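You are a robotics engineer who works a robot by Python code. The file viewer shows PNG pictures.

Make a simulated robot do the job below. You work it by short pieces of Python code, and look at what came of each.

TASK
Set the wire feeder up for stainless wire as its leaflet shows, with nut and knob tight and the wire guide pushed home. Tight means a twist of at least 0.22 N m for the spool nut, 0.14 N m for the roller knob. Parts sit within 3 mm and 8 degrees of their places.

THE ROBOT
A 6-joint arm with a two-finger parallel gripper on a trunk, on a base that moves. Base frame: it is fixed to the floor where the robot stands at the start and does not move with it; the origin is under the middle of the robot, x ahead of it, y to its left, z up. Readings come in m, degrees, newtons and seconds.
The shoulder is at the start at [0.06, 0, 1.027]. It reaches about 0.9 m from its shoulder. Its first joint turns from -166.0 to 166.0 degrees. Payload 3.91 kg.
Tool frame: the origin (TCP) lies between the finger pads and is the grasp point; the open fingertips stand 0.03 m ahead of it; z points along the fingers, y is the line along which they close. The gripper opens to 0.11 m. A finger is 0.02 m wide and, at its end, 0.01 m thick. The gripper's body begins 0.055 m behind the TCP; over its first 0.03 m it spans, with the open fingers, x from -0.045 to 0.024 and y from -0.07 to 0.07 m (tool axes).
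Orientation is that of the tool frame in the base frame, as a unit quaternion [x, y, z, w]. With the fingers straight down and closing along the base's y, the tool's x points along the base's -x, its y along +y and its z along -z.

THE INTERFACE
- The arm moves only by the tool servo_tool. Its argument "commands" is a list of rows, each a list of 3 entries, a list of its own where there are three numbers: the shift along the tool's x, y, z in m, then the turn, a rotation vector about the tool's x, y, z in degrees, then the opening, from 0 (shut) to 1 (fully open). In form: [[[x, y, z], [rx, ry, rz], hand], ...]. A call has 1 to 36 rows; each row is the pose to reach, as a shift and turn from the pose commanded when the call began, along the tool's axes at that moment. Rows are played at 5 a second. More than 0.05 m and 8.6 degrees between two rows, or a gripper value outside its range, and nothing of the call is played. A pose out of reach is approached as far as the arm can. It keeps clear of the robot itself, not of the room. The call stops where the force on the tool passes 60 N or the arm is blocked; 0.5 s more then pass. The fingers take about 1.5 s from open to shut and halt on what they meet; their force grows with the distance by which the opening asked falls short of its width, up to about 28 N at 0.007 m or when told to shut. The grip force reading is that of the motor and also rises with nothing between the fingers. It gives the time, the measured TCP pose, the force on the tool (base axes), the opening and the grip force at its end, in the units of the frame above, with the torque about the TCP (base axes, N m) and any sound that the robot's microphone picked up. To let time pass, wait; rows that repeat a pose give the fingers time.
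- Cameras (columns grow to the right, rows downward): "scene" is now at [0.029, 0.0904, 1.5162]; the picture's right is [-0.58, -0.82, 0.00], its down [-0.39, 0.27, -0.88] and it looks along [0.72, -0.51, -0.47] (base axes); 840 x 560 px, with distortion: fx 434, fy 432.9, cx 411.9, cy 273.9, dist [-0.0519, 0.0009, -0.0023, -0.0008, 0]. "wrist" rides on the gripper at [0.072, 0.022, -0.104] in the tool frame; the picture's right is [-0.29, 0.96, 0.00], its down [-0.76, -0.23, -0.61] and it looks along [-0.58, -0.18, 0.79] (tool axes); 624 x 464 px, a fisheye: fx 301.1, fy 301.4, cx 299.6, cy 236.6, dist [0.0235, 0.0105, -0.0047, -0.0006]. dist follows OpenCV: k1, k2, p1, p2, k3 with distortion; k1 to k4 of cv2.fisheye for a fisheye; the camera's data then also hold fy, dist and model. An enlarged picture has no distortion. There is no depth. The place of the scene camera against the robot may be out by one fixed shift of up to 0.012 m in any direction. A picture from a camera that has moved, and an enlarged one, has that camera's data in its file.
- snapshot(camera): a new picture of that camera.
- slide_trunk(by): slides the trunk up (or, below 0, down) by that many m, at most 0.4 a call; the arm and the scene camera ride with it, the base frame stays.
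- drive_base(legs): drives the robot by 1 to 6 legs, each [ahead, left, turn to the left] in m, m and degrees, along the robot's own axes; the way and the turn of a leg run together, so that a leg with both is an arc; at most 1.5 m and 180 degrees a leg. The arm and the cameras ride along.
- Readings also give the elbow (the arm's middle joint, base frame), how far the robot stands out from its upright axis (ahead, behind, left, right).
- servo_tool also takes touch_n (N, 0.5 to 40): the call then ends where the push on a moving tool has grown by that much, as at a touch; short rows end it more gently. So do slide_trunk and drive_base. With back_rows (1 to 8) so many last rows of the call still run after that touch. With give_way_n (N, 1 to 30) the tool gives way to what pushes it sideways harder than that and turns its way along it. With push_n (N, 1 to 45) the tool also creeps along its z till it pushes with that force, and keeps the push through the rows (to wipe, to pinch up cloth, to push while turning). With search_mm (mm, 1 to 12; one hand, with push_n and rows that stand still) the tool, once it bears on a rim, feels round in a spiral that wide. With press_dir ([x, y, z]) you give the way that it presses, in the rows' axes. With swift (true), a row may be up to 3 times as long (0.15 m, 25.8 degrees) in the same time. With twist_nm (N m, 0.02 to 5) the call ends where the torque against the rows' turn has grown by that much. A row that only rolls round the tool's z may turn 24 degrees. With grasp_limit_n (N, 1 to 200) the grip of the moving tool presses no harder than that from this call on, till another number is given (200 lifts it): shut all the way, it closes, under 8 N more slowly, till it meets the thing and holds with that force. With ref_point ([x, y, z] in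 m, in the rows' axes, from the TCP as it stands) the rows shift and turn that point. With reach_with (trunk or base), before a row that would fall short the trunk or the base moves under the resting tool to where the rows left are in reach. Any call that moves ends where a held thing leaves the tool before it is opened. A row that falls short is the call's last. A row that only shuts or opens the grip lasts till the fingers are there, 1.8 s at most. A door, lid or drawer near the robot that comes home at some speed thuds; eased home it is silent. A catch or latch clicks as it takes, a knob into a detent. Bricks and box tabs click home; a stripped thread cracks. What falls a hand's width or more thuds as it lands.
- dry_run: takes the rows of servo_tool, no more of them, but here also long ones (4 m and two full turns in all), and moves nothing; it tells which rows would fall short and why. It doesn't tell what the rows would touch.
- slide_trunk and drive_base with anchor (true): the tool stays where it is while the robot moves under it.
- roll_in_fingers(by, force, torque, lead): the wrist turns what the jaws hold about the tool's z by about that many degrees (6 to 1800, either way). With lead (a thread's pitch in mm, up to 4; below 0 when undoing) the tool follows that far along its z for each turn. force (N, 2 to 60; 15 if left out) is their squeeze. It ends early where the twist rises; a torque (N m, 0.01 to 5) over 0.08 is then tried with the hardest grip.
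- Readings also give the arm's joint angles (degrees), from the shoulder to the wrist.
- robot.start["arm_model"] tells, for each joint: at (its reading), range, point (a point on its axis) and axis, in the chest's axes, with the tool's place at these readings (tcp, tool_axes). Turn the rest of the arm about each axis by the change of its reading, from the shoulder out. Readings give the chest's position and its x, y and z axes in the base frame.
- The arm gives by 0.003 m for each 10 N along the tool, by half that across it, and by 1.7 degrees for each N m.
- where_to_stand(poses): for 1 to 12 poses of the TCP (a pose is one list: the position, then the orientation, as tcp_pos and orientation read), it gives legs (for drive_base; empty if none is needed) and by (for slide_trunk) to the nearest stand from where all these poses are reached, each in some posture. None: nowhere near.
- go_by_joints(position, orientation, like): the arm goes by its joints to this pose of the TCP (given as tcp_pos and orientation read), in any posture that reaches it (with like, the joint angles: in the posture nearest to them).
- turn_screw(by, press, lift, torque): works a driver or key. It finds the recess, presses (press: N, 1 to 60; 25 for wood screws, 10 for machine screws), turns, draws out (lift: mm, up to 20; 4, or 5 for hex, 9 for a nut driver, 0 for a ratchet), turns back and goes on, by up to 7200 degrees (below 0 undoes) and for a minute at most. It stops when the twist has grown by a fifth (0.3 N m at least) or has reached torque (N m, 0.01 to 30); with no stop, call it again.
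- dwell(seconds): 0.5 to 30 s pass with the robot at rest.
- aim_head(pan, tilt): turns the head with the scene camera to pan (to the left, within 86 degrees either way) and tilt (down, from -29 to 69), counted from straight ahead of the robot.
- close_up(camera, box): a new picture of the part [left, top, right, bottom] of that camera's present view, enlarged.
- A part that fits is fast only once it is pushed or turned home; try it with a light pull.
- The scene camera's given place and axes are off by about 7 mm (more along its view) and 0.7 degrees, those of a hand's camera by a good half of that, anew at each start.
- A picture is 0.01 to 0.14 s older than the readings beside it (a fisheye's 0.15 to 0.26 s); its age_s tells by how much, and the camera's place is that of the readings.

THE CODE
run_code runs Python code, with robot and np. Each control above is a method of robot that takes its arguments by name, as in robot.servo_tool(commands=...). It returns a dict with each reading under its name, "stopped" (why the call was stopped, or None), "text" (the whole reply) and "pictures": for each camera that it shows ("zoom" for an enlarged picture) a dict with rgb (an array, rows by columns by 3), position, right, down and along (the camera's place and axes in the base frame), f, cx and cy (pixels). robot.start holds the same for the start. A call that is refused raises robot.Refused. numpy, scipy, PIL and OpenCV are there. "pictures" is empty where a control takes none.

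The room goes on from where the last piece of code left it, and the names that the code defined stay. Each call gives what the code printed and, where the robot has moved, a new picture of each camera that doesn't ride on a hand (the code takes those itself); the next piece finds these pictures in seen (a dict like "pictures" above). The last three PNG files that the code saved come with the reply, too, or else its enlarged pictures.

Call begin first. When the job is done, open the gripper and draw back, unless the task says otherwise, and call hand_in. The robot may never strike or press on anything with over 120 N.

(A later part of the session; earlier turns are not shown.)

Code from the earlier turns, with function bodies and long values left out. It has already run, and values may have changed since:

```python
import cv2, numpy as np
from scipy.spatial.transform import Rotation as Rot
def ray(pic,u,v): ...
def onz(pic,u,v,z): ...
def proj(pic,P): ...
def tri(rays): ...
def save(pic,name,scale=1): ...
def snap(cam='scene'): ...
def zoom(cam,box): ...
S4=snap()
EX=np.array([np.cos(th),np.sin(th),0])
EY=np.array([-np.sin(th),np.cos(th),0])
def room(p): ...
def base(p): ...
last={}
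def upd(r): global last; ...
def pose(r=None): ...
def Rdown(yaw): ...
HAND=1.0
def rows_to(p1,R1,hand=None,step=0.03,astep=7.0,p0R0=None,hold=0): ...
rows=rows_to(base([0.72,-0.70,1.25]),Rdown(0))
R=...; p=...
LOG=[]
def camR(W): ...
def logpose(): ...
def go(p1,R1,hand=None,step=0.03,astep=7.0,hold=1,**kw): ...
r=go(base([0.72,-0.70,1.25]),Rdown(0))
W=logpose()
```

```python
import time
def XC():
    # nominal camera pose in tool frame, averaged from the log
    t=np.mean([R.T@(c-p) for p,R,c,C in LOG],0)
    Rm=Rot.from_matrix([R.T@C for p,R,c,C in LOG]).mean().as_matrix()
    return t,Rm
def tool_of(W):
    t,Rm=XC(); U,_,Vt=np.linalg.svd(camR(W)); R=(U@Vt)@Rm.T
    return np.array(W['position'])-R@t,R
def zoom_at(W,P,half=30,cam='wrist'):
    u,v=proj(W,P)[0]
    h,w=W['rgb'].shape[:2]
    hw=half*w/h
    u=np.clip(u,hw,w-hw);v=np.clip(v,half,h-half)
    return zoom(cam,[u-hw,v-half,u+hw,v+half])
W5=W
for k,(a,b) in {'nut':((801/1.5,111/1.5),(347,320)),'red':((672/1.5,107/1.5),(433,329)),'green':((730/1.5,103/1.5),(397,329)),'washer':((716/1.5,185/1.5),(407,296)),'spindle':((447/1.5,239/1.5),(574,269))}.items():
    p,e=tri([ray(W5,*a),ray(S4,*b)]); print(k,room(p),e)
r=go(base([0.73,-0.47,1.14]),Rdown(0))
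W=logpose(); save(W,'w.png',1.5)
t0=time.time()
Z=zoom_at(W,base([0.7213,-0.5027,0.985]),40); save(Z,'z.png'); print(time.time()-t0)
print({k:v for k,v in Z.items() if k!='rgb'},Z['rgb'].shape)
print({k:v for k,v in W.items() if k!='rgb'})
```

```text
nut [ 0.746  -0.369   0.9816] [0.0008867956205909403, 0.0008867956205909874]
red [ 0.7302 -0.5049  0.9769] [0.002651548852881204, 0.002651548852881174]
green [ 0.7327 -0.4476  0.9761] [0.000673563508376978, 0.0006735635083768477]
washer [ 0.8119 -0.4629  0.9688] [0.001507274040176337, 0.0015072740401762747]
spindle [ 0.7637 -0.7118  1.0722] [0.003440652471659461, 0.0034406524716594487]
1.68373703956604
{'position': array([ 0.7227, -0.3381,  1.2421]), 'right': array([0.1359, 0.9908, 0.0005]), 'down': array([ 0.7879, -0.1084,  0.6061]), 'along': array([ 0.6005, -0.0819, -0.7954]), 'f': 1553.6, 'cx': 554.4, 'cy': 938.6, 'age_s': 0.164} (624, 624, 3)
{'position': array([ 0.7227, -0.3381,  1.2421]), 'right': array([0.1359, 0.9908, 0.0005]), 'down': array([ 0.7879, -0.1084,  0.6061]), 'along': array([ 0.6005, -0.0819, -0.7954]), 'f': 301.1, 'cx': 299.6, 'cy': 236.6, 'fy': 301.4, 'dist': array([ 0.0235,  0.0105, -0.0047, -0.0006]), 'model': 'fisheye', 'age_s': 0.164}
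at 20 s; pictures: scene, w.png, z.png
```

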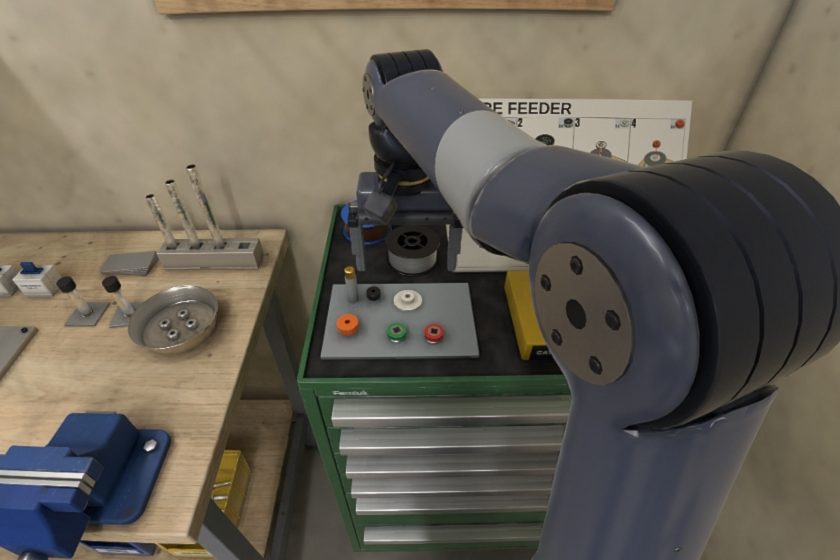

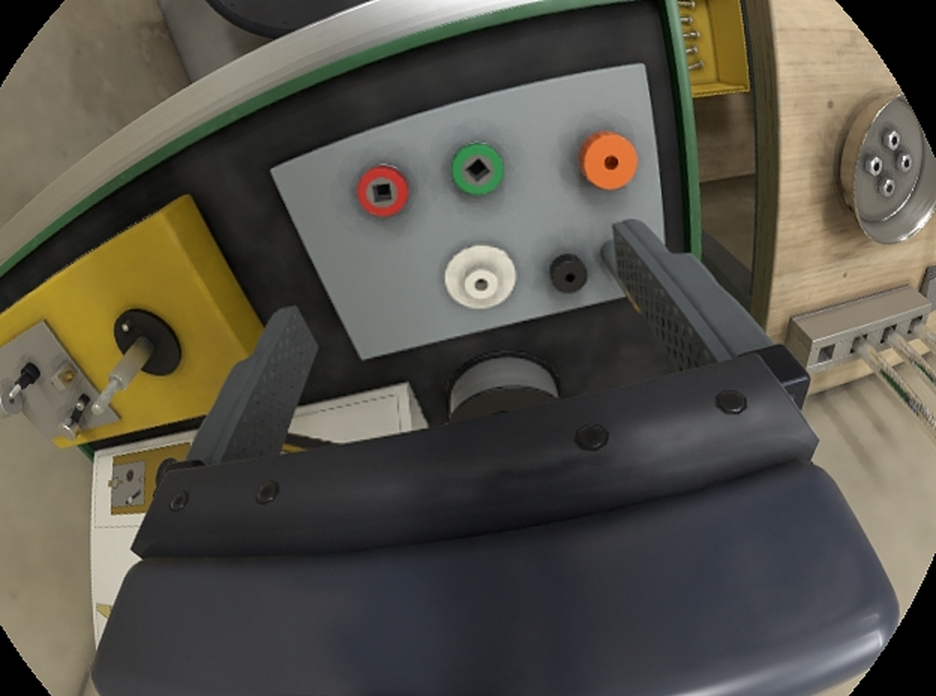

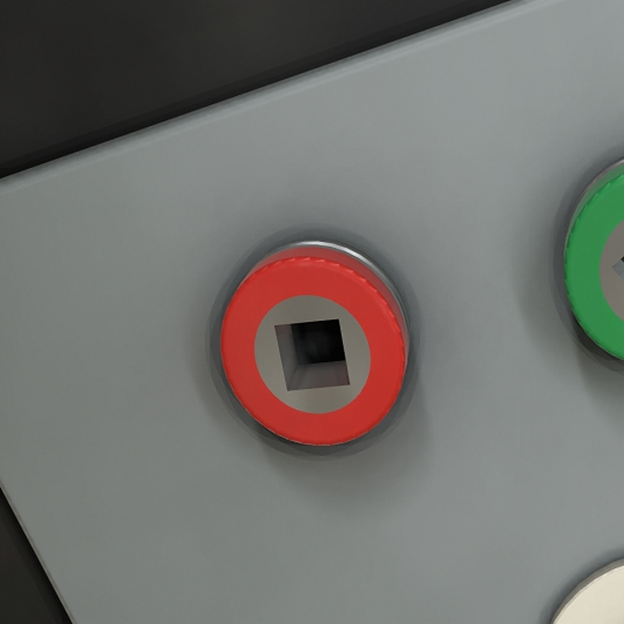

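```python
def rays_px(pic,uv):
    uv=np.asarray(uv,float)
    x=(uv[:,0]-pic['cx'])/pic['f'];y=(uv[:,1]-pic['cy'])/pic.get('fy',pic['f'])
    d=x[:,None]*np.array(pic['right'])+y[:,None]*np.array(pic['down'])+np.array(pic['along'])
    return d/np.linalg.norm(d,axis=1)[:,None]
def fitcirc(xy):
    xy=np.asarray(xy);keep=np.ones(len(xy),bool)
    for it in range(4):
        q=xy[keep];A=np.c_[2*q,np.ones(len(q))];s=np.linalg.lstsq(A,(q**2).sum(1),rcond=None)[0]
        c=s[:2];rad=np.sqrt(s[2]+c@c);e=np.linalg.norm(xy-c,axis=1)-rad
        keep=np.abs(e)<max(2.5*np.std(e[keep]),1e-5)
    return c,rad,float(np.std(e[keep]))
def colmask(rgb,col):
    hsv=cv2.cvtColor(np.ascontiguousarray(rgb),cv2.COLOR_RGB2HSV).astype(int);h,s,v=hsv[...,0],hsv[...,1],hsv[...,2]
    if col=='red': m=((h<6)|(h>172))&(s>115)&(v>70)
    if col=='green': m=(h>55)&(h<85)&(s>100)&(v>60)
    if col=='nut':
        m=(h>5)&(h<20)&(s>120)
        m=m&(v>0.8*np.median(v[m])) if m.any() else m
    return m.astype(np.uint8)
def ring(Z,col,z):
    m=colmask(Z['rgb'],col)
    cs,hi=cv2.findContours(m,cv2.RETR_CCOMP,cv2.CHAIN_APPROX_NONE)
    best=None
    for c,h in zip(cs,hi[0] if hi is not None else []):
        if h[3]>=0 and (best is None or cv2.contourArea(c)>cv2.contourArea(best)): best=c
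    if best is None or len(best)<30: return None
    d=rays_px(Z,best[:,0]);o=np.array(Z['position']);P=o+d*((z-o[2])/d[:,2])[:,None]
    c,rad,e=fitcirc(P[:,:2]);return np.r_[c,z],rad,e
FE={'red':base([0.7302,-0.5049,0.977]),'green':base([0.7327,-0.4476,0.977]),'nut':base([0.746,-0.369,0.981])}
OBS=[]
def observe(W):
    for k,P in FE.items():
        u,v=proj(W,P)[0]
        if not(40<u<584 and 30<v<300): continue
        Z=zoom_at(W,P,36); q=ring(Z,k,P[2])
        if q is None: print(k,'none');continue
        print(k,room(q[0]),round(q[1],5),round(q[2],5))
        if q[2]<0.0003: OBS.append((k,np.array(Z['position']),camR(Z),q[0],Z))
observe(W)
def tilt(R,ax,deg): return Rot.from_rotvec(np.array(ax)*deg,degrees=True).as_matrix()@R
for p,R in [([0.73,-0.46,1.12],Rdown(45)),([0.74,-0.45,1.12],Rdown(100)),([0.73,-0.45,1.12],Rdown(-45)),([0.74,-0.45,1.12],Rdown(-100))]:
    r=go(base(p),R,hold=3); W=logpose(); print(r['joint angles']); observe(W)
```

```text
red [ 0.7255 -0.5086  0.977 ] 0.00968 4e-05
green [ 0.7291 -0.45    0.977 ] 0.00975 4e-05
nut [ 0.7425 -0.3712  0.981 ] 0.00457 5e-05
[-21.4, 23.2, 0.0, 69.7, -0.2, 87.1, -23.6]
red [ 0.724  -0.5107  0.977 ] 0.00966 4e-05
green [ 0.7277 -0.4521  0.977 ] 0.00978 4e-05
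nut [ 0.7413 -0.373   0.981 ] 0.00458 5e-05
[-22.0, 25.0, 0.0, 67.4, 0.0, 87.5, -77.8]
red [ 0.7224 -0.512   0.977 ] 0.00969 3e-05
green [ 0.7262 -0.4533  0.977 ] 0.00985 4e-05
nut [ 0.7391 -0.3737  0.981 ] 0.00464 0.00011
[-22.1, 23.8, 0.0, 69.2, 0.2, 87.1, 67.4]
red [ 0.7267 -0.5109  0.977 ] 0.0097 4e-05
green [ 0.7303 -0.4521  0.977 ] 0.00976 4e-05
nut [ 0.7433 -0.3738  0.981 ] 0.00457 4e-05
[-21.8, 25.1, 0.0, 67.4, 0.3, 87.4, 121.8]
red [ 0.727  -0.5109  0.977 ] 0.00965 4e-05
green [ 0.7306 -0.4524  0.977 ] 0.00968 4e-05
nut [ 0.7429 -0.3749  0.981 ] 0.00454 3e-05
at 32 s; pictures: scene, 074_zoom.png, 075_zoom.png, 076_zoom.png
```

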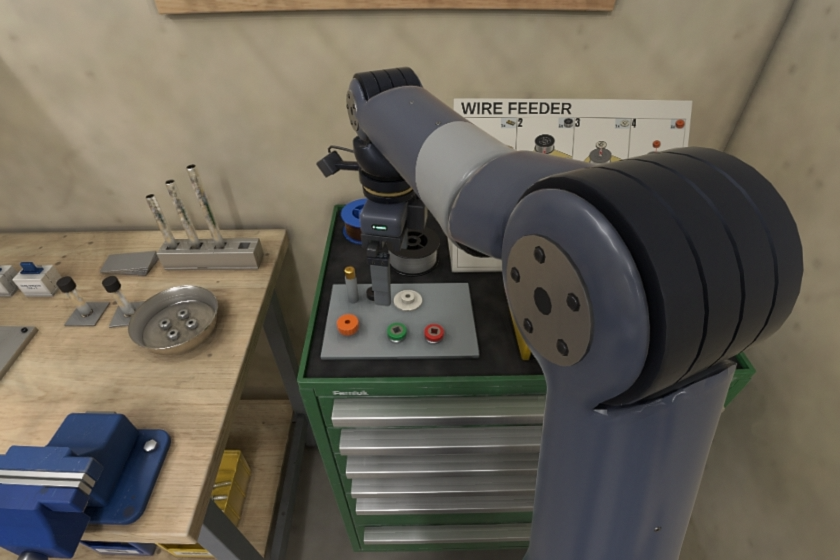

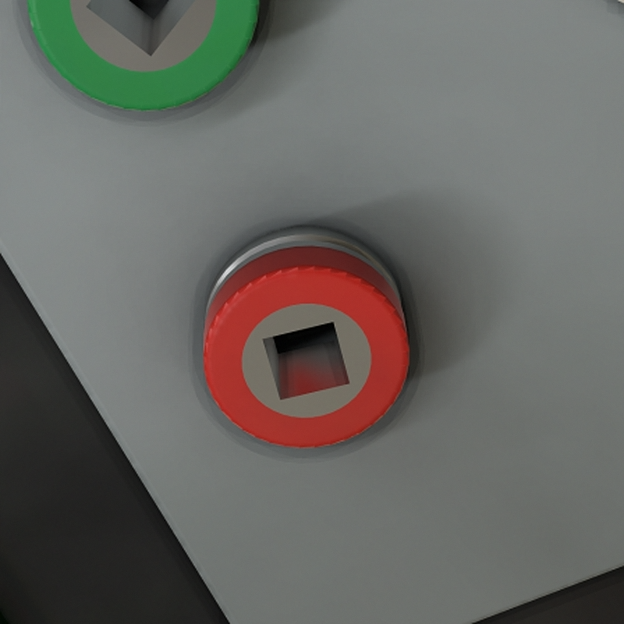

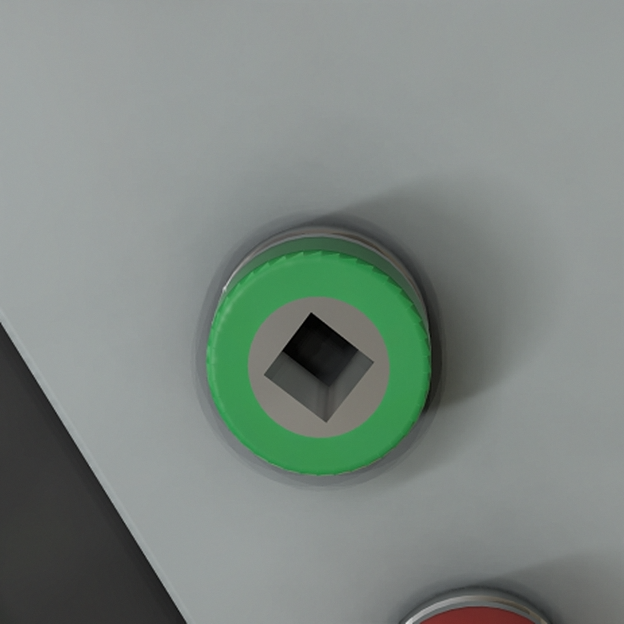

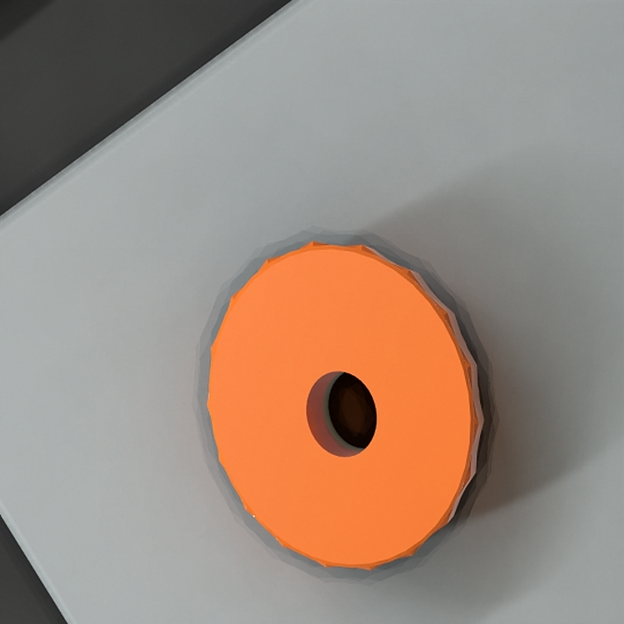

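```python
for p,R in [([0.72,-0.48,1.06],Rdown(-60)),([0.70,-0.47,1.06],Rdown(0)),([0.72,-0.47,1.22],Rdown(0)),([0.72,-0.46,1.12],tilt(Rdown(0),EY,-25)),([0.76,-0.46,1.12],tilt(Rdown(0),EY,20)),([0.71,-0.50,1.12],tilt(Rdown(0),EX,25)),([0.71,-0.42,1.14],tilt(Rdown(0),EX,-20))]:
    r=go(base(p),R,hold=3); W=logpose(); print(r['joint angles']); observe(W)
from scipy.optimize import least_squares
keys=list(FE)
def res(x):
    dR=Rot.from_rotvec(x[:3]).as_matrix();dt=x[3:6];out=[]
    for k,c,C,q,Z in OBS:
        d=np.linalg.solve(C,q-c);d/=np.linalg.norm(d)
        P=x[6+3*keys.index(k):9+3*keys.index(k)]
        out+=list(np.cross(P-(c+C@dt),C@dR@d))
    return np.array(out)*1000
x0=np.r_[np.zeros(6),np.concatenate([FE[k] for k in keys])]
s=least_squares(res,x0,loss='soft_l1',f_scale=0.2)
print(np.degrees(s.x[:3]),s.x[3:6],[room(s.x[6+3*i:9+3*i]) for i in range(3)])
e=np.linalg.norm(s.fun.reshape(-1,3),axis=1);print(np.round(e,2))
print(np.sqrt(np.diag(np.linalg.inv(s.jac.T@s.jac)))*0.1)
print(XC(), np.std([R.T@(c-p) for p,R,c,C in LOG],0),len(LOG))
```

```text
[-19.2, 22.5, 0.0, 81.1, -0.2, 76.1, 79.3]
red [ 0.7275 -0.5109  0.977 ] 0.00971 3e-05
green [ 0.7312 -0.452   0.977 ] 0.00973 3e-05
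[-21.6, 20.4, 0.0, 84.2, -0.4, 75.5, 21.6]
red [ 0.7271 -0.5097  0.977 ] 0.00976 3e-05
green [ 0.7309 -0.4505  0.977 ] 0.00986 3e-05
nut none
[-20.2, 20.9, 0.0, 55.8, 0.1, 103.3, 20.2]
red [ 0.7258 -0.5106  0.977 ] 0.00962 5e-05
green [ 0.7294 -0.4523  0.977 ] 0.00974 5e-05
nut [ 0.7425 -0.3742  0.981 ] 0.00456 5e-05
[-26.6, 9.9, 0.0, 89.5, -12.6, 58.3, 31.3]
red [ 0.7267 -0.5097  0.977 ] 0.00964 4e-05
green [ 0.7305 -0.4511  0.977 ] 0.00976 4e-05
nut [ 0.7447 -0.3722  0.981 ] 0.00459 5e-05
[-17.5, 39.1, 0.0, 48.4, 6.2, 111.9, 18.8]
red [ 0.7243 -0.5097  0.977 ] 0.00973 4e-05
green [ 0.728  -0.4507  0.977 ] 0.0098 4e-05
nut [ 0.7408 -0.3719  0.981 ] 0.00459 4e-05
[-5.4, 15.7, 0.0, 82.6, 25.1, 79.6, 2.0]
red [ 0.7255 -0.5081  0.977 ] 0.0097 4e-05
green [ 0.7291 -0.4493  0.977 ] 0.00981 4e-05
nut [ 0.7428 -0.3698  0.981 ] 0.0046 6e-05
[-34.2, 27.8, 0.0, 61.7, -16.4, 101.1, 32.5]
red [ 0.7258 -0.5107  0.977 ] 0.00968 5e-05
green [ 0.7294 -0.4521  0.977 ] 0.00978 4e-05
nut [ 0.7428 -0.374   0.981 ] 0.00456 5e-05
[0.2968 0.362  0.182 ] [-0.0036  0.0025  0.0017] [array([ 0.7253, -0.5105,  0.9816]), array([ 0.7288, -0.4531,  0.9818]), array([ 0.7414, -0.3763,  0.9875])]
[0.98 1.05 1.14 0.72 0.7  0.74 0.64 0.51 0.59 0.06 0.06 0.31 1.37 1.34
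 0.48 0.16 0.29 0.38 0.55 0.65 0.67 0.79 0.18 0.3  0.38 0.1  0.43 0.56
 0.81 0.84 0.77 0.32 0.45 0.48]
[0.001  0.0009 0.001  0.0002 0.0003 0.0004 0.0001 0.0001 0.0002 0.0001
 0.0001 0.0002 0.0001 0.0002 0.0002]
(array([ 0.0711,  0.0222, -0.103 ]), array([[-0.29  , -0.7597, -0.5821],
       [ 0.957 , -0.2305, -0.1759],
       [-0.0005, -0.6081,  0.7939]])) [0.0011 0.0012 0.001 ] 14
at 47 s; pictures: scene, 109_zoom.png, 110_zoom.png, 111_zoom.png
```

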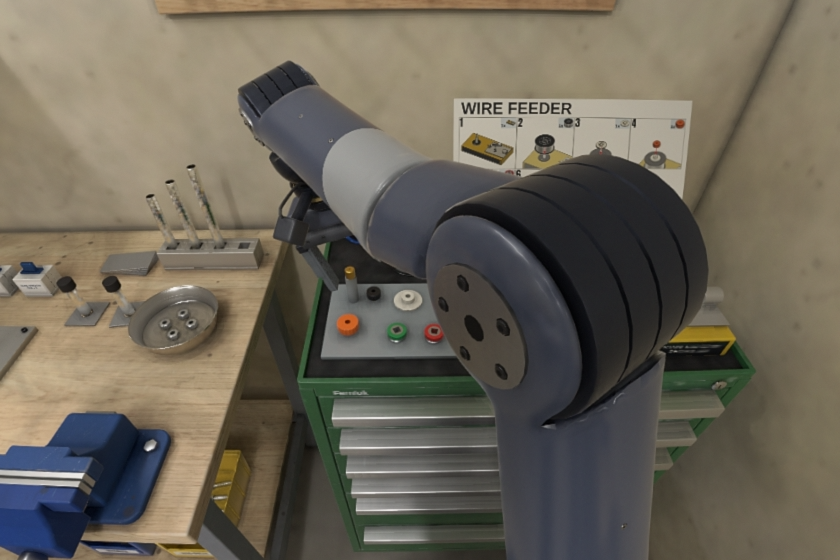

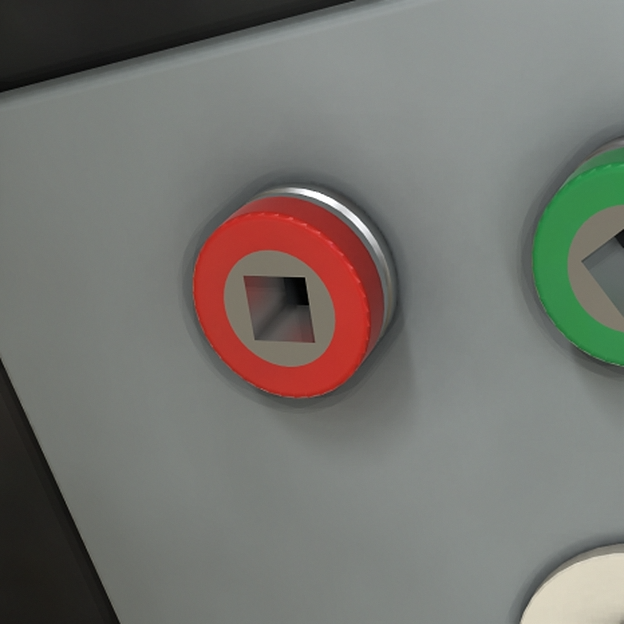

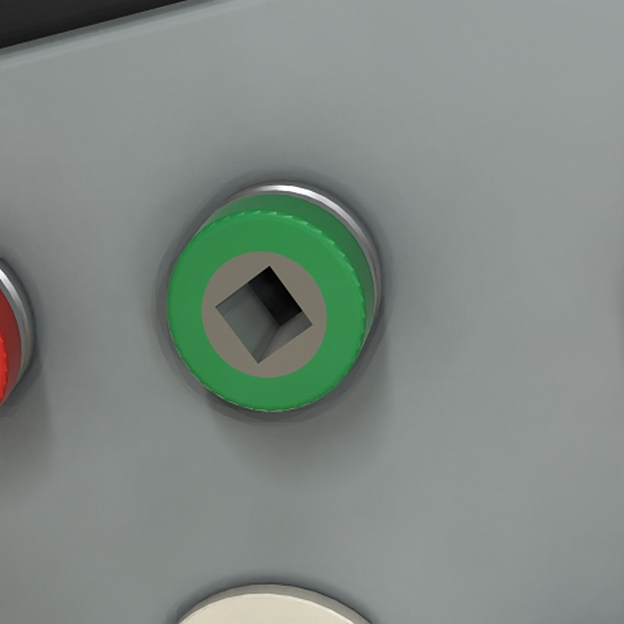

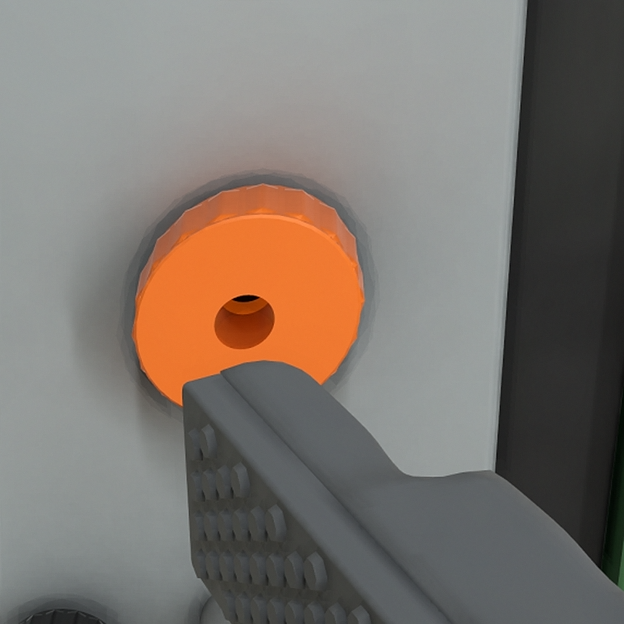

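```python
for i,k in enumerate(keys): FE[k]=s.x[6+3*i:9+3*i].copy()
print(np.std([Rot.from_matrix((R.T@C)@XC()[1].T).as_rotvec(degrees=True) for p,R,c,C in LOG],0))
def roll(deg,hand=None,hold=3,**kw):
    hand=HAND if hand is None else hand
    n=max(1,int(np.ceil(abs(deg)/15)))
    rows=[[[0,0,0],[0,0,deg*i/n],hand] for i in range(1,n+1)]
    r=upd(robot.servo_tool(commands=rows+[rows[-1]]*hold,**kw))
    if r['stopped']: print('STOPPED',r['stopped'])
    return r
GROUPS=[]
import io,contextlib
for z in (1.16,1.07):
    r=go(base([0.73,-0.46,z]),Rdown(100),hold=3); g=[]
    for j in range(5):
        if j: r=roll(50,hold=5)
        W=logpose(); n0=len(OBS)
        with contextlib.redirect_stdout(io.StringIO()): observe(W)
        print(r['joint angles'],r['elbow'],len(OBS)-n0, room(tool_of(W)[0]), room(r['tcp_pos']))
        g.append(len(LOG)-1)
    GROUPS.append(g)
```

```text
[0.0584 0.0562 0.0791]
[-21.4, 22.6, 0.0, 63.8, -0.1, 93.8, -78.9] [0.5034, -0.5127, 1.3745] 3 [ 0.7335 -0.4605  1.1609] [ 0.7301 -0.459   1.1614]
[-21.3, 22.4, 0.0, 64.1, 0.0, 93.6, -28.8] [0.5026, -0.511, 1.3763] 3 [ 0.7302 -0.46    1.1611] [ 0.7301 -0.4601  1.1601]
[-21.3, 22.6, 0.0, 63.8, 0.0, 93.9, 21.1] [0.5053, -0.5113, 1.3748] 3 [ 0.7304 -0.4593  1.1601] [ 0.7304 -0.4598  1.1599]
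[-21.3, 22.4, 0.0, 64.1, 0.0, 93.7, 71.2] [0.5006, -0.5099, 1.3732] 3 [ 0.7296 -0.4586  1.1596] [ 0.7296 -0.4603  1.1601]
[-21.4, 22.3, 0.0, 64.1, -0.2, 93.5, 121.3] [0.5006, -0.5099, 1.3732] 3 [ 0.7321 -0.4586  1.1601] [ 0.7298 -0.4599  1.1603]
[-21.0, 22.9, 0.0, 68.6, 0.2, 88.8, 172.7] [0.5061, -0.511, 1.3763] 3 [ 0.7339 -0.4601  1.13  ] [ 0.73   -0.4623  1.131 ]
[-20.7, 22.8, 0.0, 68.7, 0.7, 88.7, 172.4] [0.5038, -0.5111, 1.3729] 3 [ 0.7326 -0.4617  1.1304] [ 0.7302 -0.4626  1.1308]
[-20.5, 22.8, 0.0, 68.7, 0.6, 88.6, 172.2] [0.5038, -0.5111, 1.3729] 3 [ 0.7343 -0.4631  1.1309] [ 0.7311 -0.4624  1.1299]
[-20.5, 22.9, 0.0, 68.5, 0.6, 88.8, 172.7] [0.5038, -0.5111, 1.3729] 3 [ 0.7332 -0.4614  1.1303] [ 0.7313 -0.4633  1.1298]
[-20.4, 22.7, 0.0, 68.8, 0.6, 88.7, 172.6] [0.5055, -0.5092, 1.3741] 3 [ 0.7334 -0.4642  1.1311] [ 0.7312 -0.4643  1.1304]
at 62 s; pictures: scene, 160_zoom.png, 161_zoom.png, 162_zoom.png
```

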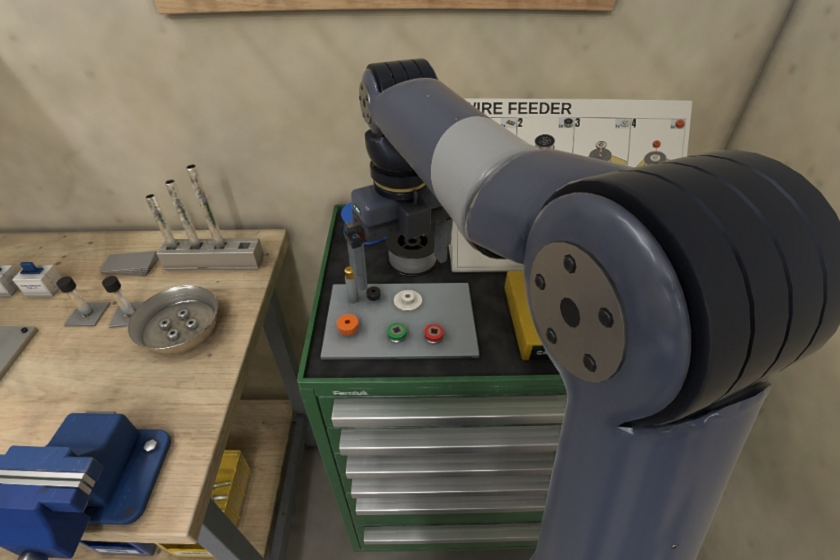

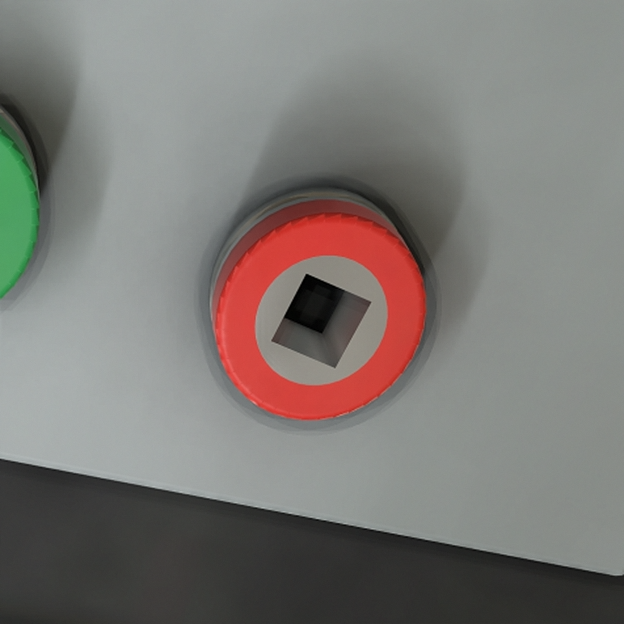

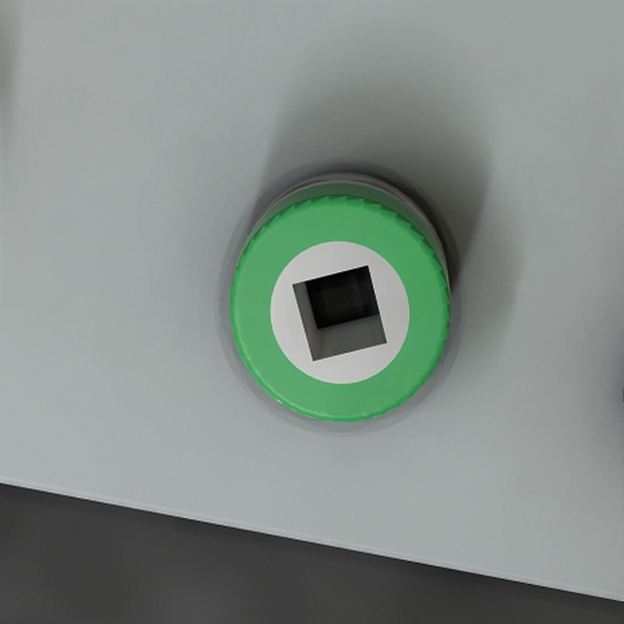

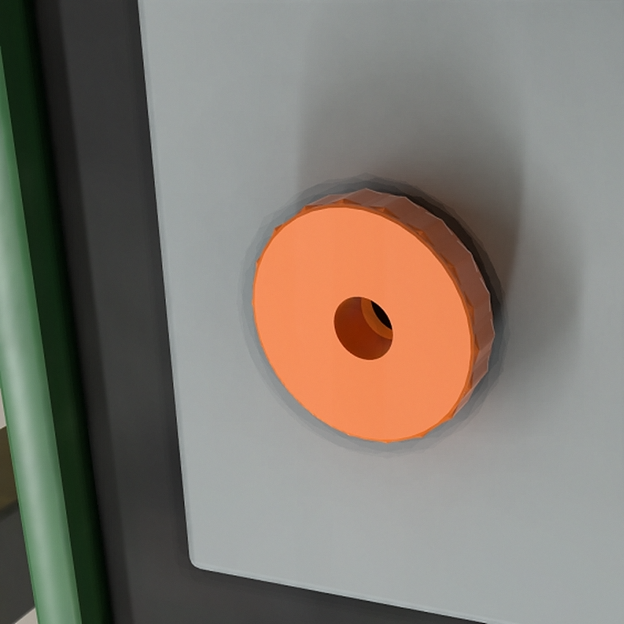

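```python
GROUPS=GROUPS[:1]
r=roll(-55); print(r['joint angles'])
r=go(base([0.73,-0.46,1.07]),Rdown(-100),hold=3); g=[]
for j in range(5):
    if j: r=roll(-50,hold=5)
    W=logpose(); n0=len(OBS)
    with contextlib.redirect_stdout(io.StringIO()): observe(W)
    print(r['joint angles'],r['elbow'],len(OBS)-n0, room(tool_of(W)[0]), room(r['tcp_pos']))
    g.append(len(LOG)-1)
GROUPS.append(g)
# bundle adjust
vidx=[int(np.argmin([np.linalg.norm(c-l[2]) for l in LOG])) for k,c,C,q,Z in OBS]
views=sorted(set(vidx))
t_n,R_n=XC()
def unpack(x):
    Xr=R_n@Rot.from_rotvec(x[:3]).as_matrix();Xt=t_n+x[3:6]
    P=x[6:15].reshape(3,3);V=x[15:].reshape(-1,6)
    return Xr,Xt,P,V
def res2(x):
    Xr,Xt,P,V=unpack(x);out=[];T={}
    for j,v in enumerate(views):
        p,R,c,C=LOG[v];T[v]=(p+V[j,:3],Rot.from_rotvec(V[j,3:]).as_matrix()@R)
        out+=list(V[j,:3]/0.0005)+list(V[j,3:]/np.radians(0.08))
        pc=c-T[v][1]@t_n
        out+=list((pc-T[v][0])/0.0011)
    for g in GROUPS:
        g=[v for v in g if v in T]
        m=np.mean([T[v][0] for v in g],0);mz=np.mean([T[v][1][:,2] for v in g],0)
        for v in g: out+=list((T[v][0]-m)/0.00015)+list((T[v][1][:,2]-mz)/np.radians(0.03))
    for (k,c,C,q,Z),v in zip(OBS,vidx):
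        d=np.linalg.solve(C,q-c);d/=np.linalg.norm(d);p,R=T[v]
        out+=list(np.cross(P[keys.index(k)]-(p+R@Xt),R@Xr@d)/(0.0002 if k=='nut' else 0.00008))
    return np.array(out)
x0=np.r_[np.zeros(6),np.concatenate([FE[k] for k in keys]),np.zeros(6*len(views))]
s2=least_squares(res2,x0,loss='soft_l1',f_scale=2,x_scale=0.001)
Xr,Xt,P,V=unpack(s2.x)
print(np.degrees(s2.x[:3]),s2.x[3:6],Xt,[room(p) for p in P],np.sqrt(np.mean(s2.fun**2)))
print(np.sqrt(np.diag(np.linalg.inv(s2.jac.T@s2.jac)))[:15]*1000)
print(V.std(0)*1000, np.round(s2.fun[-3*len(OBS):].std(),2))
print(t_n,np.std([R.T@(c-p) for p,R,c,C in LOG],0))
```

```text
[-20.4, 22.7, 0.0, 68.7, 0.6, 88.6, 117.5]
[-20.9, 24.6, 0.0, 76.7, 0.6, 78.8, 120.6] [0.511, -0.5055, 1.3673] 3 [ 0.7306 -0.4598  1.0694] [ 0.7288 -0.4608  1.0695]
[-21.0, 24.7, 0.0, 76.7, 0.2, 78.7, 71.1] [0.5117, -0.5018, 1.3688] 3 [ 0.7313 -0.4616  1.069 ] [ 0.729  -0.4607  1.0691]
[-21.1, 24.5, 0.0, 76.9, 0.2, 78.5, 21.0] [0.5139, -0.5067, 1.3743] 3 [ 0.732  -0.4602  1.0685] [ 0.7287 -0.4607  1.0694]
[-20.9, 24.6, 0.0, 76.9, 0.5, 78.6, -29.1] [0.5134, -0.5048, 1.3699] 3 [ 0.7316 -0.4608  1.0687] [ 0.7286 -0.4607  1.0692]
[-21.1, 24.7, 0.0, 76.7, 0.2, 78.8, -78.6] [0.5122, -0.5037, 1.3678] 2 [ 0.7317 -0.4612  1.0692] [ 0.7287 -0.4607  1.0692]
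[ 0.2173  0.6213 -1.0201] [-0.0011 -0.0038 -0.0014] [ 0.0708  0.0185 -0.1044] [array([ 0.7248, -0.5109,  0.9827]), array([ 0.7272, -0.4532,  0.9828]), array([ 0.7381, -0.3764,  0.9887])] 0.7406584181747585
[1.1408 3.3446 4.3436 0.3674 0.4616 0.9181 0.291  0.1872 0.8059 0.1249
 0.1176 0.8054 0.475  0.2749 0.813 ]
[0.5051 0.5585 0.4789 1.2564 1.0843 0.5183] 0.27
[ 0.0719  0.0223 -0.103 ] [0.0018 0.0015 0.0008]
at 73 s; pictures: scene, 187_zoom.png, 188_zoom.png, 189_zoom.png
```

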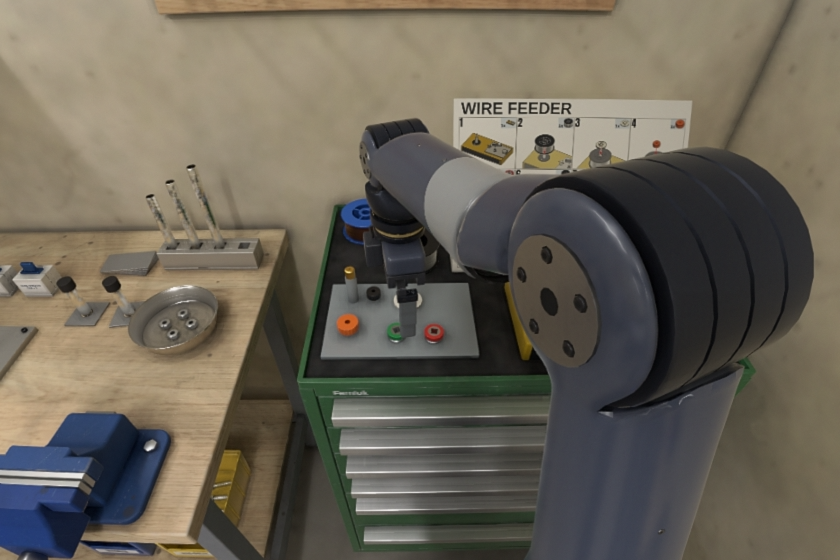

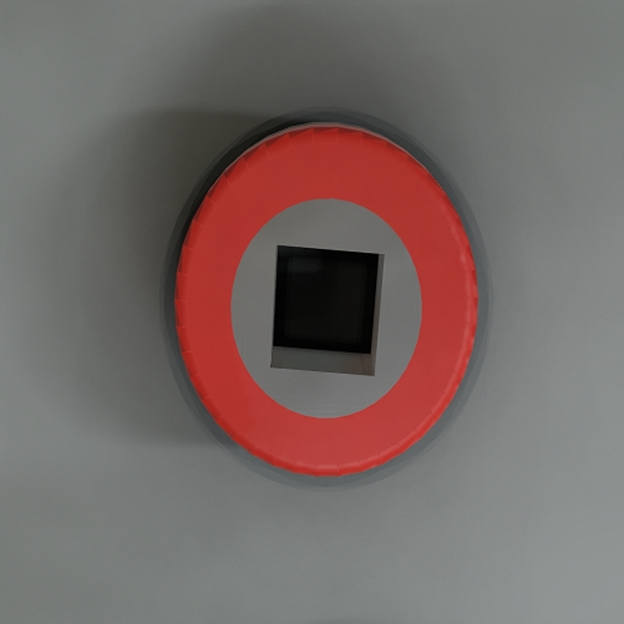

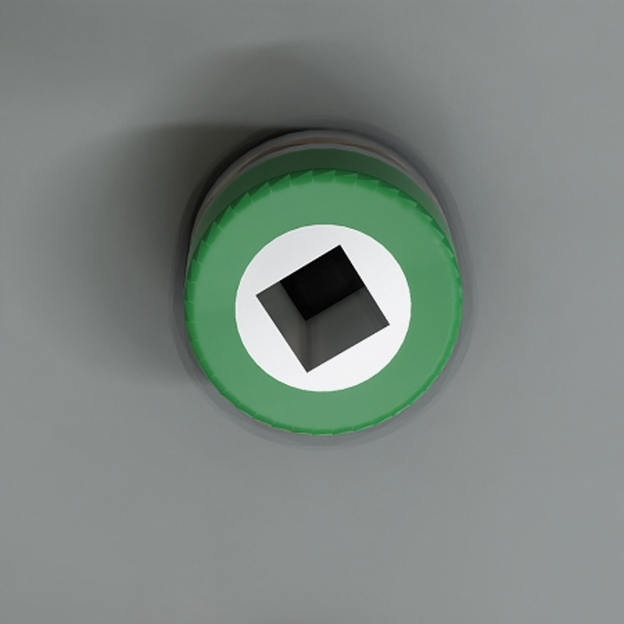

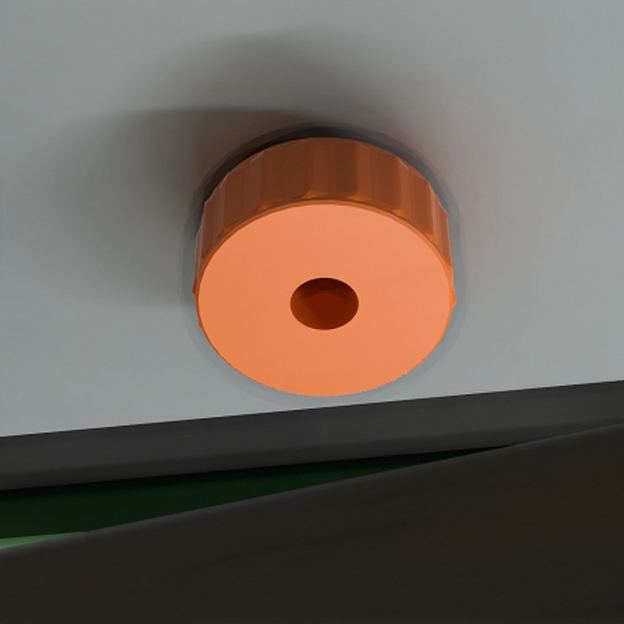

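```python
print(np.array([np.r_[room(c-R@np.array([0.072,0.022,-0.104]))-room(p),R.T@(c-p)] for p,R,c,C in LOG])*1000)
t_n=np.array([0.072,0.022,-0.1037]); R_n=XC()[1]
def tool_nom(c,C):
    U,_,Vt=np.linalg.svd(C);R=(U@Vt)@R_n.T
    return c-R@t_n,R
dup=set()
for i in range(1,len(LOG)):
    if np.linalg.norm(LOG[i][0]-LOG[i-1][0])<0.0012: dup.add(i)
def res2(x):
    Xr,Xt,P,V=unpack(x);out=list(x[:3]/np.radians(0.35))+list(x[3:6]/0.003);T={}
    for j,v in enumerate(views):
        p,R,c,C=LOG[v];pc,Rc=tool_nom(c,C);T[v]=(pc+V[j,:3],Rot.from_rotvec(V[j,3:]).as_matrix()@Rc)
        out+=list(V[j,:3]/0.0007)+list(V[j,3:]/np.radians(0.06))
        if v not in dup: out+=list((p-T[v][0])/0.001)
    for g in GROUPS:
        g=[v for v in g if v in T]
        m=np.mean([T[v][0] for v in g],0);mz=np.mean([T[v][1][:,2] for v in g],0)
        for v in g: out+=list((T[v][0]-m)/0.00012)+list((T[v][1][:,2]-mz)/np.radians(0.03))
    for (k,c,C,q,Z),v in zip(OBS,vidx):
        d=np.linalg.solve(C,q-c);d/=np.linalg.norm(d);p,R=T[v]
        out+=list(np.cross(P[keys.index(k)]-(p+R@Xt),R@Xr@d)/(0.0001 if k=='nut' else 0.00004))
    return np.array(out)
s2=least_squares(res2,x0,loss='soft_l1',f_scale=2,x_scale=0.001)
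Xr,Xt,P,V=unpack(s2.x)
print(np.degrees(s2.x[:3]),s2.x[3:6],Xt,[room(p) for p in P],np.sqrt(np.mean(s2.fun**2)))
print(np.sqrt(np.diag(np.linalg.inv(s2.jac.T@s2.jac)))[:15]*1000)
print(V.std(0)*1000, np.round(s2.fun[-3*len(OBS):].std(),2))
print(np.round(V*1000,1))
```

```text
[[   1.4539    0.1907   -1.587    70.5486   22.1957 -102.4114]
 [   2.6467   -0.8195   -1.5791   69.3513   21.1743 -102.4276]
 [   2.0965    1.9937   -0.4468   69.9005   23.9914 -103.5571]
 [   1.1213   -0.6347   -1.0515   71.654    20.7621 -102.9447]
 [   2.719    -1.3521   -2.4718   73.801    19.5629 -101.5206]
 [   1.5956    0.7706   -0.5456   71.422    23.6764 -103.4587]
 [   1.7886    0.4679   -2.7402   72.7527   23.6895 -101.2603]
 [   1.3003   -0.4528   -0.6663   70.9596   22.8954 -103.325 ]
 [   1.1894    1.0184   -0.3007   70.8093   23.0189 -103.706 ]
 [   0.7901   -1.1405   -0.6468   71.2099   20.8586 -103.355 ]
 [   1.361    -0.6706   -1.3382   71.3393   21.3184 -102.2136]
 [   2.7456    0.4319    0.2668   69.5179   22.4177 -105.2086]
 [   0.7899    0.6541   -0.1475   71.2193   22.5424 -103.5881]
 [   0.404     0.5243   -0.5509   71.5955   22.6772 -103.6547]
 [   3.3319   -0.8508   -1.5375   73.4335   18.8708 -102.4694]
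 [   0.5066    0.6025    0.0207   71.2129   21.9967 -104.0229]
 [   0.7581    0.8367   -0.7741   71.2328   22.8356 -103.2337]
 [   0.7315    1.4407   -1.5277   72.6279   23.492  -102.4754]
 [   2.1841    0.4956   -0.8919   72.8655   24.0677 -103.1129]
 [   3.7516    1.6952   -1.951    76.1167   22.2937 -102.0708]
 [   2.3636    0.6056   -1.4642   74.3702   22.6101 -102.5485]
 [   3.1322   -0.9336    0.1358   74.3088   24.3113 -104.1679]
 [   2.1202    1.4853   -0.5117   74.5687   21.682  -103.4865]
 [   2.7102   -0.3086   -0.3125   74.2489   23.5472 -103.7055]
 [   2.1724    1.2356   -1.0437   73.5804   23.9376 -102.959 ]
 [   2.9079   -0.5309   -0.9381   69.7195   23.8862 -103.0731]
 [   3.2526    1.0649   -1.9107   68.741    23.047  -102.0904]
 [   2.6571    0.2523   -1.5251   70.1003   20.1113 -102.4922]
 [   2.92     -0.535    -0.936    73.0185   19.2072 -103.0771]]
[ 0.1468  0.1959 -0.5009] [-0.0011 -0.0025 -0.0005] [ 0.0709  0.0195 -0.1042] [array([ 0.7254, -0.5108,  0.9817]), array([ 0.7285, -0.453 ,  0.9817]), array([ 0.7403, -0.3761,  0.9875])] 0.7851606587198786
[0.8071 2.3489 3.0676 0.3068 0.326  0.954  0.2375 0.2142 0.8333 0.1474
 0.1409 0.8324 0.3551 0.31   0.8312]
[0.75   0.7191 0.607  0.8629 1.0667 0.6275] 0.31
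[[ 0.3 -0.8  0.  -0.1 -0.3 -0.5]
 [-0.3  1.   0.4  0.1 -0.1  0.9]
 [-0.1  0.8 -0.   0.  -0.2  1.1]
 [-0.  -0.2 -0.1  0.3 -0.1 -0.7]
 [-0.2 -1.1  1.8 -0.2 -0.1 -1.1]
 [-0.4 -0.4  0.6 -0.2 -0.   0.2]
 [-0.1 -0.8 -0.3 -0.2 -0.   0.2]
 [-0.3  1.4  0.7  0.8 -0.  -0.5]
 [-0.3  0.6  0.6 -0.3 -0.1  0.5]
 [ 0.  -0.5 -1.   0.1 -0.3 -0.1]
 [ 0.4 -0.3  0.6  0.3 -0.3 -0.6]
 [ 0.4 -0.4 -0.5  0.3 -0.2 -0.3]
 [-2.5  0.2 -0.4  0.2 -0.5 -0.4]
 [ 0.3  0.1 -0.6 -0.7  0.9 -0.7]
 [-0.3 -0.2  0.2  1.6 -2.1  0.7]
 [ 0.6 -0.3  0.8 -0.8 -0.4  0.3]
 [-1.  -0.3  0.3  0.1  3.   0.6]
 [-2.1 -0.8  0.4 -0.   0.2  0.4]
 [-0.2  0.5  0.5  0.2  0.   0.5]
 [-1.9  0.4 -0.1 -0.2  0.2 -1.3]
 [-0.2 -1.7  0.3 -0.3  0.1  0. ]
 [-1.3  0.9 -1.2  0.5  0.3  0.9]
 [-0.3 -0.8 -0.2 -2.5 -1.  -0.1]
 [-0.7  0.3  0.2  1.2 -0.2  0.8]
 [-1.1 -1.2  0.8  0.2  3.6 -0.5]
 [-0.8 -0.2  0.5 -2.  -1.  -0.1]
 [-0.8  0.1 -0.1  1.8  0.7 -0.2]]
at 73 s; pictures: none, as the robot has not moved
```

```python
idx=[i for i in range(len(LOG))]
A=np.vstack([np.c_[LOG[i][1],np.eye(3)] for i in idx]);b=np.concatenate([LOG[i][2]-LOG[i][0] for i in idx])
A=np.vstack([A,np.c_[np.eye(3)*3,np.zeros((3,3))]]);b=np.r_[b,3*np.array([0.072,0.022,-0.104])]
sol=np.linalg.lstsq(A,b,rcond=None)[0];t_n=sol[:3];BIAS=sol[3:];print(t_n,BIAS,np.std(A@sol-b))
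def res2(x):
    Xr,Xt,P,V=unpack(x);out=list(x[:3]/np.radians(0.35))+list(x[3:6]/0.003);T={}
    for j,v in enumerate(views):
        p,R,c,C=LOG[v];pc,Rc=tool_nom(c,C);T[v]=(pc+V[j,:3],Rot.from_rotvec(V[j,3:]).as_matrix()@Rc)
        out+=list(V[j,:3]/0.0007)+list(V[j,3:]/np.radians(0.06))
        if v not in dup: out+=list((p+BIAS-T[v][0])/0.0007)
    for g in GROUPS:
        g=[v for v in g if v in T]
        m=np.mean([T[v][0] for v in g],0);mz=np.mean([T[v][1][:,2] for v in g],0)
        for v in g: out+=list((T[v][0]-m)/0.00012)+list((T[v][1][:,2]-mz)/np.radians(0.03))
    for (k,c,C,q,Z),v in zip(OBS,vidx):
        d=np.linalg.solve(C,q-c);d/=np.linalg.norm(d);p,R=T[v]
        out+=list(np.cross(P[keys.index(k)]-(p+R@Xt),R@Xr@d)/(0.0001 if k=='nut' else 0.00004))
    return np.array(out)
s2=least_squares(res2,x0,loss='soft_l1',f_scale=2,x_scale=0.001)
Xr,Xt,P,V=unpack(s2.x)
print(np.degrees(s2.x[:3]),s2.x[3:6],Xt,[room(p) for p in P],np.sqrt(np.mean(s2.fun**2)))
print(V.std(0)*1000)
print('tcp resid',np.std([LOG[v][0]+BIAS-(tool_nom(*LOG[v][2:])[0]+V[j,:3]) for j,v in enumerate(views)],0)*1000)
FEP={k:P[i].copy() for i,k in enumerate(keys)}
```

```text
[ 0.0725  0.022  -0.104 ] [ 0.0021  0.0005 -0.001 ] 0.0007918815534415913
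[ 0.159   0.2373 -0.5441] [-0.0016 -0.0026 -0.0005] [ 0.0709  0.0194 -0.1045] [array([ 0.7261, -0.5107,  0.9817]), array([ 0.7291, -0.453 ,  0.9818]), array([ 0.7409, -0.3762,  0.9876])] 0.7216402009574219
[0.6259 0.689  0.5927 0.8646 1.0755 0.6193]
tcp resid [0.5645 0.5711 0.5921]
at 73 s; pictures: none, as the robot has not moved
```

```python
EST={'p':None,'R':None,'var':1.0}
def fixpic(pic,p,R):
    q=dict(pic);q['raw']=(np.array(pic['position']),camR(pic));C=R@Xr
    q['position']=p+R@Xt;q['right'],q['down'],q['along']=C[:,0],C[:,1],C[:,2];q['tool']=(p.copy(),R.copy());return q
def look(reset=False):
    W=snap('wrist');pc,Rc=tool_nom(np.array(W['position']),camR(W));pt,Rt=pose()
    pm=(pc+pt+BIAS)/2;Rm=Rot.from_matrix([Rc,Rt]).mean([2,1]).as_matrix()
    mv=0.00045**2
    if reset or EST['p'] is None or np.linalg.norm(pm-EST['p'])>0.0022 or Rot.from_matrix(Rm@EST['R'].T).magnitude()>np.radians(0.8):
        if EST['p'] is not None and not reset: print('(reset by',room(pm-EST['p'])*1000,np.round(np.degrees(Rot.from_matrix(Rm@EST['R'].T).magnitude()),2),')')
        EST.update(p=pm,R=Rm,var=mv)
    elif EST.get('fresh',True):
        k=EST['var']/(EST['var']+mv);EST['inn']=room(pm-EST['p'])*1000
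        EST['p']=EST['p']+k*(pm-EST['p']);EST['var']*=(1-k)
        EST['R']=Rot.from_rotvec(0.6*Rot.from_matrix(Rm@EST['R'].T).as_rotvec()).as_matrix()@EST['R']
    EST['fresh']=False
    global WL
    WL=fixpic(W,EST['p'],EST['R']);return WL
def wz(P,half=30,W=None):
    W=W or WL
    return fixpic(zoom_at(W,P,half),*W['tool'])
def yaw_of(R): 
    return (np.degrees(np.arctan2(-R[0,1],R[1,1]))-9+180)%360-180
def play(rows,quiet=False,**kw):
    r=upd(robot.servo_tool(commands=rows,**kw))
    dp,rv=np.array(rows[-1][0]),np.array(rows[-1][1])
    p,R=EST['p'],EST['R'];R1=R@Rot.from_rotvec(rv,degrees=True).as_matrix()
    EST['p']=p+R@dp;EST['R']=R1;EST['var']+=0.00012**2+(0.002*np.linalg.norm(dp))**2;EST['fresh']=True
    if r['stopped']: print('STOPPED:',r['stopped'])
    look(reset=bool(r['stopped']) or any(k in kw for k in('push_n','give_way_n','search_mm','ref_point')))
    return r
def go(p1,R1=None,hand=None,step=0.03,astep=7.0,hold=3,**kw):
    R1=EST['R'] if R1 is None else R1
    rv=Rot.from_matrix(EST['R'].T@R1).as_rotvec(degrees=True)
    j7=last['joint angles'][6]+rv[2]
    assert abs(j7)<165, ('joint 7',j7)
    rows=rows_to(p1,R1,hand,step,astep,p0R0=(EST['p'],EST['R']),hold=hold)
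    if len(rows)>36:
        n=len(rows)//2;play(rows[:n],**kw);return go(p1,R1,hand,step,astep,hold,**kw)
    return play(rows,**kw)
def here():
    p,R=EST['p'],EST['R']
    print('at',room(p),'yaw %.2f'%yaw_of(R),'zax',room(R[:,2]),'w',last['width'],'g',last['grasp_force'],'F',last.get('mean force',last['force']),'T',last['ft_torque'],'j',last['joint angles'])
look(True)
go(base([0.73,-0.46,1.17]),Rdown(40));here()
SP=base([0.760,-0.714,1.078]);SH=base([0.745,-0.875,1.04])
VS=[]
for p,y in [([0.72,-0.70,1.17],0),([0.74,-0.74,1.15],70),([0.74,-0.70,1.15],-70)]:
    go(base(p),Rdown(y));here();print(EST.get('inn'))
    Z=wz(SP-[0,0,0.03],65);VS.append(Z);save(Z,'z%d.png'%len(VS),1.4)
```

```text
at [ 0.7299 -0.4602  1.1701] yaw 40.04 zax [-0.0004  0.0021 -1.    ] w 0.11 g 0.0 F [-0.06, -0.13, -0.07] T [0.01, 0.01, 0.01] j [-21.1, 21.9, 0.0, 62.8, 0.2, 95.1, -18.8]
(reset by [ 2.3699  0.5483 -0.7118] 0.4 )
at [ 0.7224 -0.6995  1.1693] yaw 0.38 zax [-0.0018  0.0015 -1.    ] w 0.11 g 0.0 F [0.01, -0.28, 0.06] T [-0.02, 0.02, -0.03] j [10.7, 17.0, 0.0, 69.3, 0.1, 93.8, -11.1]
[-0.1617 -0.4216  0.2082]
at [ 0.7392 -0.7399  1.1505] yaw 69.82 zax [ 0.003   0.0004 -1.    ] w 0.11 g 0.1 F [0.26, -0.21, 0.0] T [0.0, -0.06, 0.01] j [15.5, 21.0, 0.0, 67.5, 0.1, 91.2, -85.2]
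[-1.5288  0.2347  0.93  ]
at [ 0.7401 -0.6999  1.1497] yaw -70.06 zax [ 0.0005 -0.0018 -1.    ] w 0.11 g 0.1 F [0.12, -0.1, 0.16] T [-0.01, -0.01, -0.02] j [10.2, 19.9, 0.0, 69.1, -0.2, 90.9, 59.9]
[ 0.3377  0.2478 -0.6619]
at 85 s; pictures: scene, z1.png, z2.png, z3.png
```

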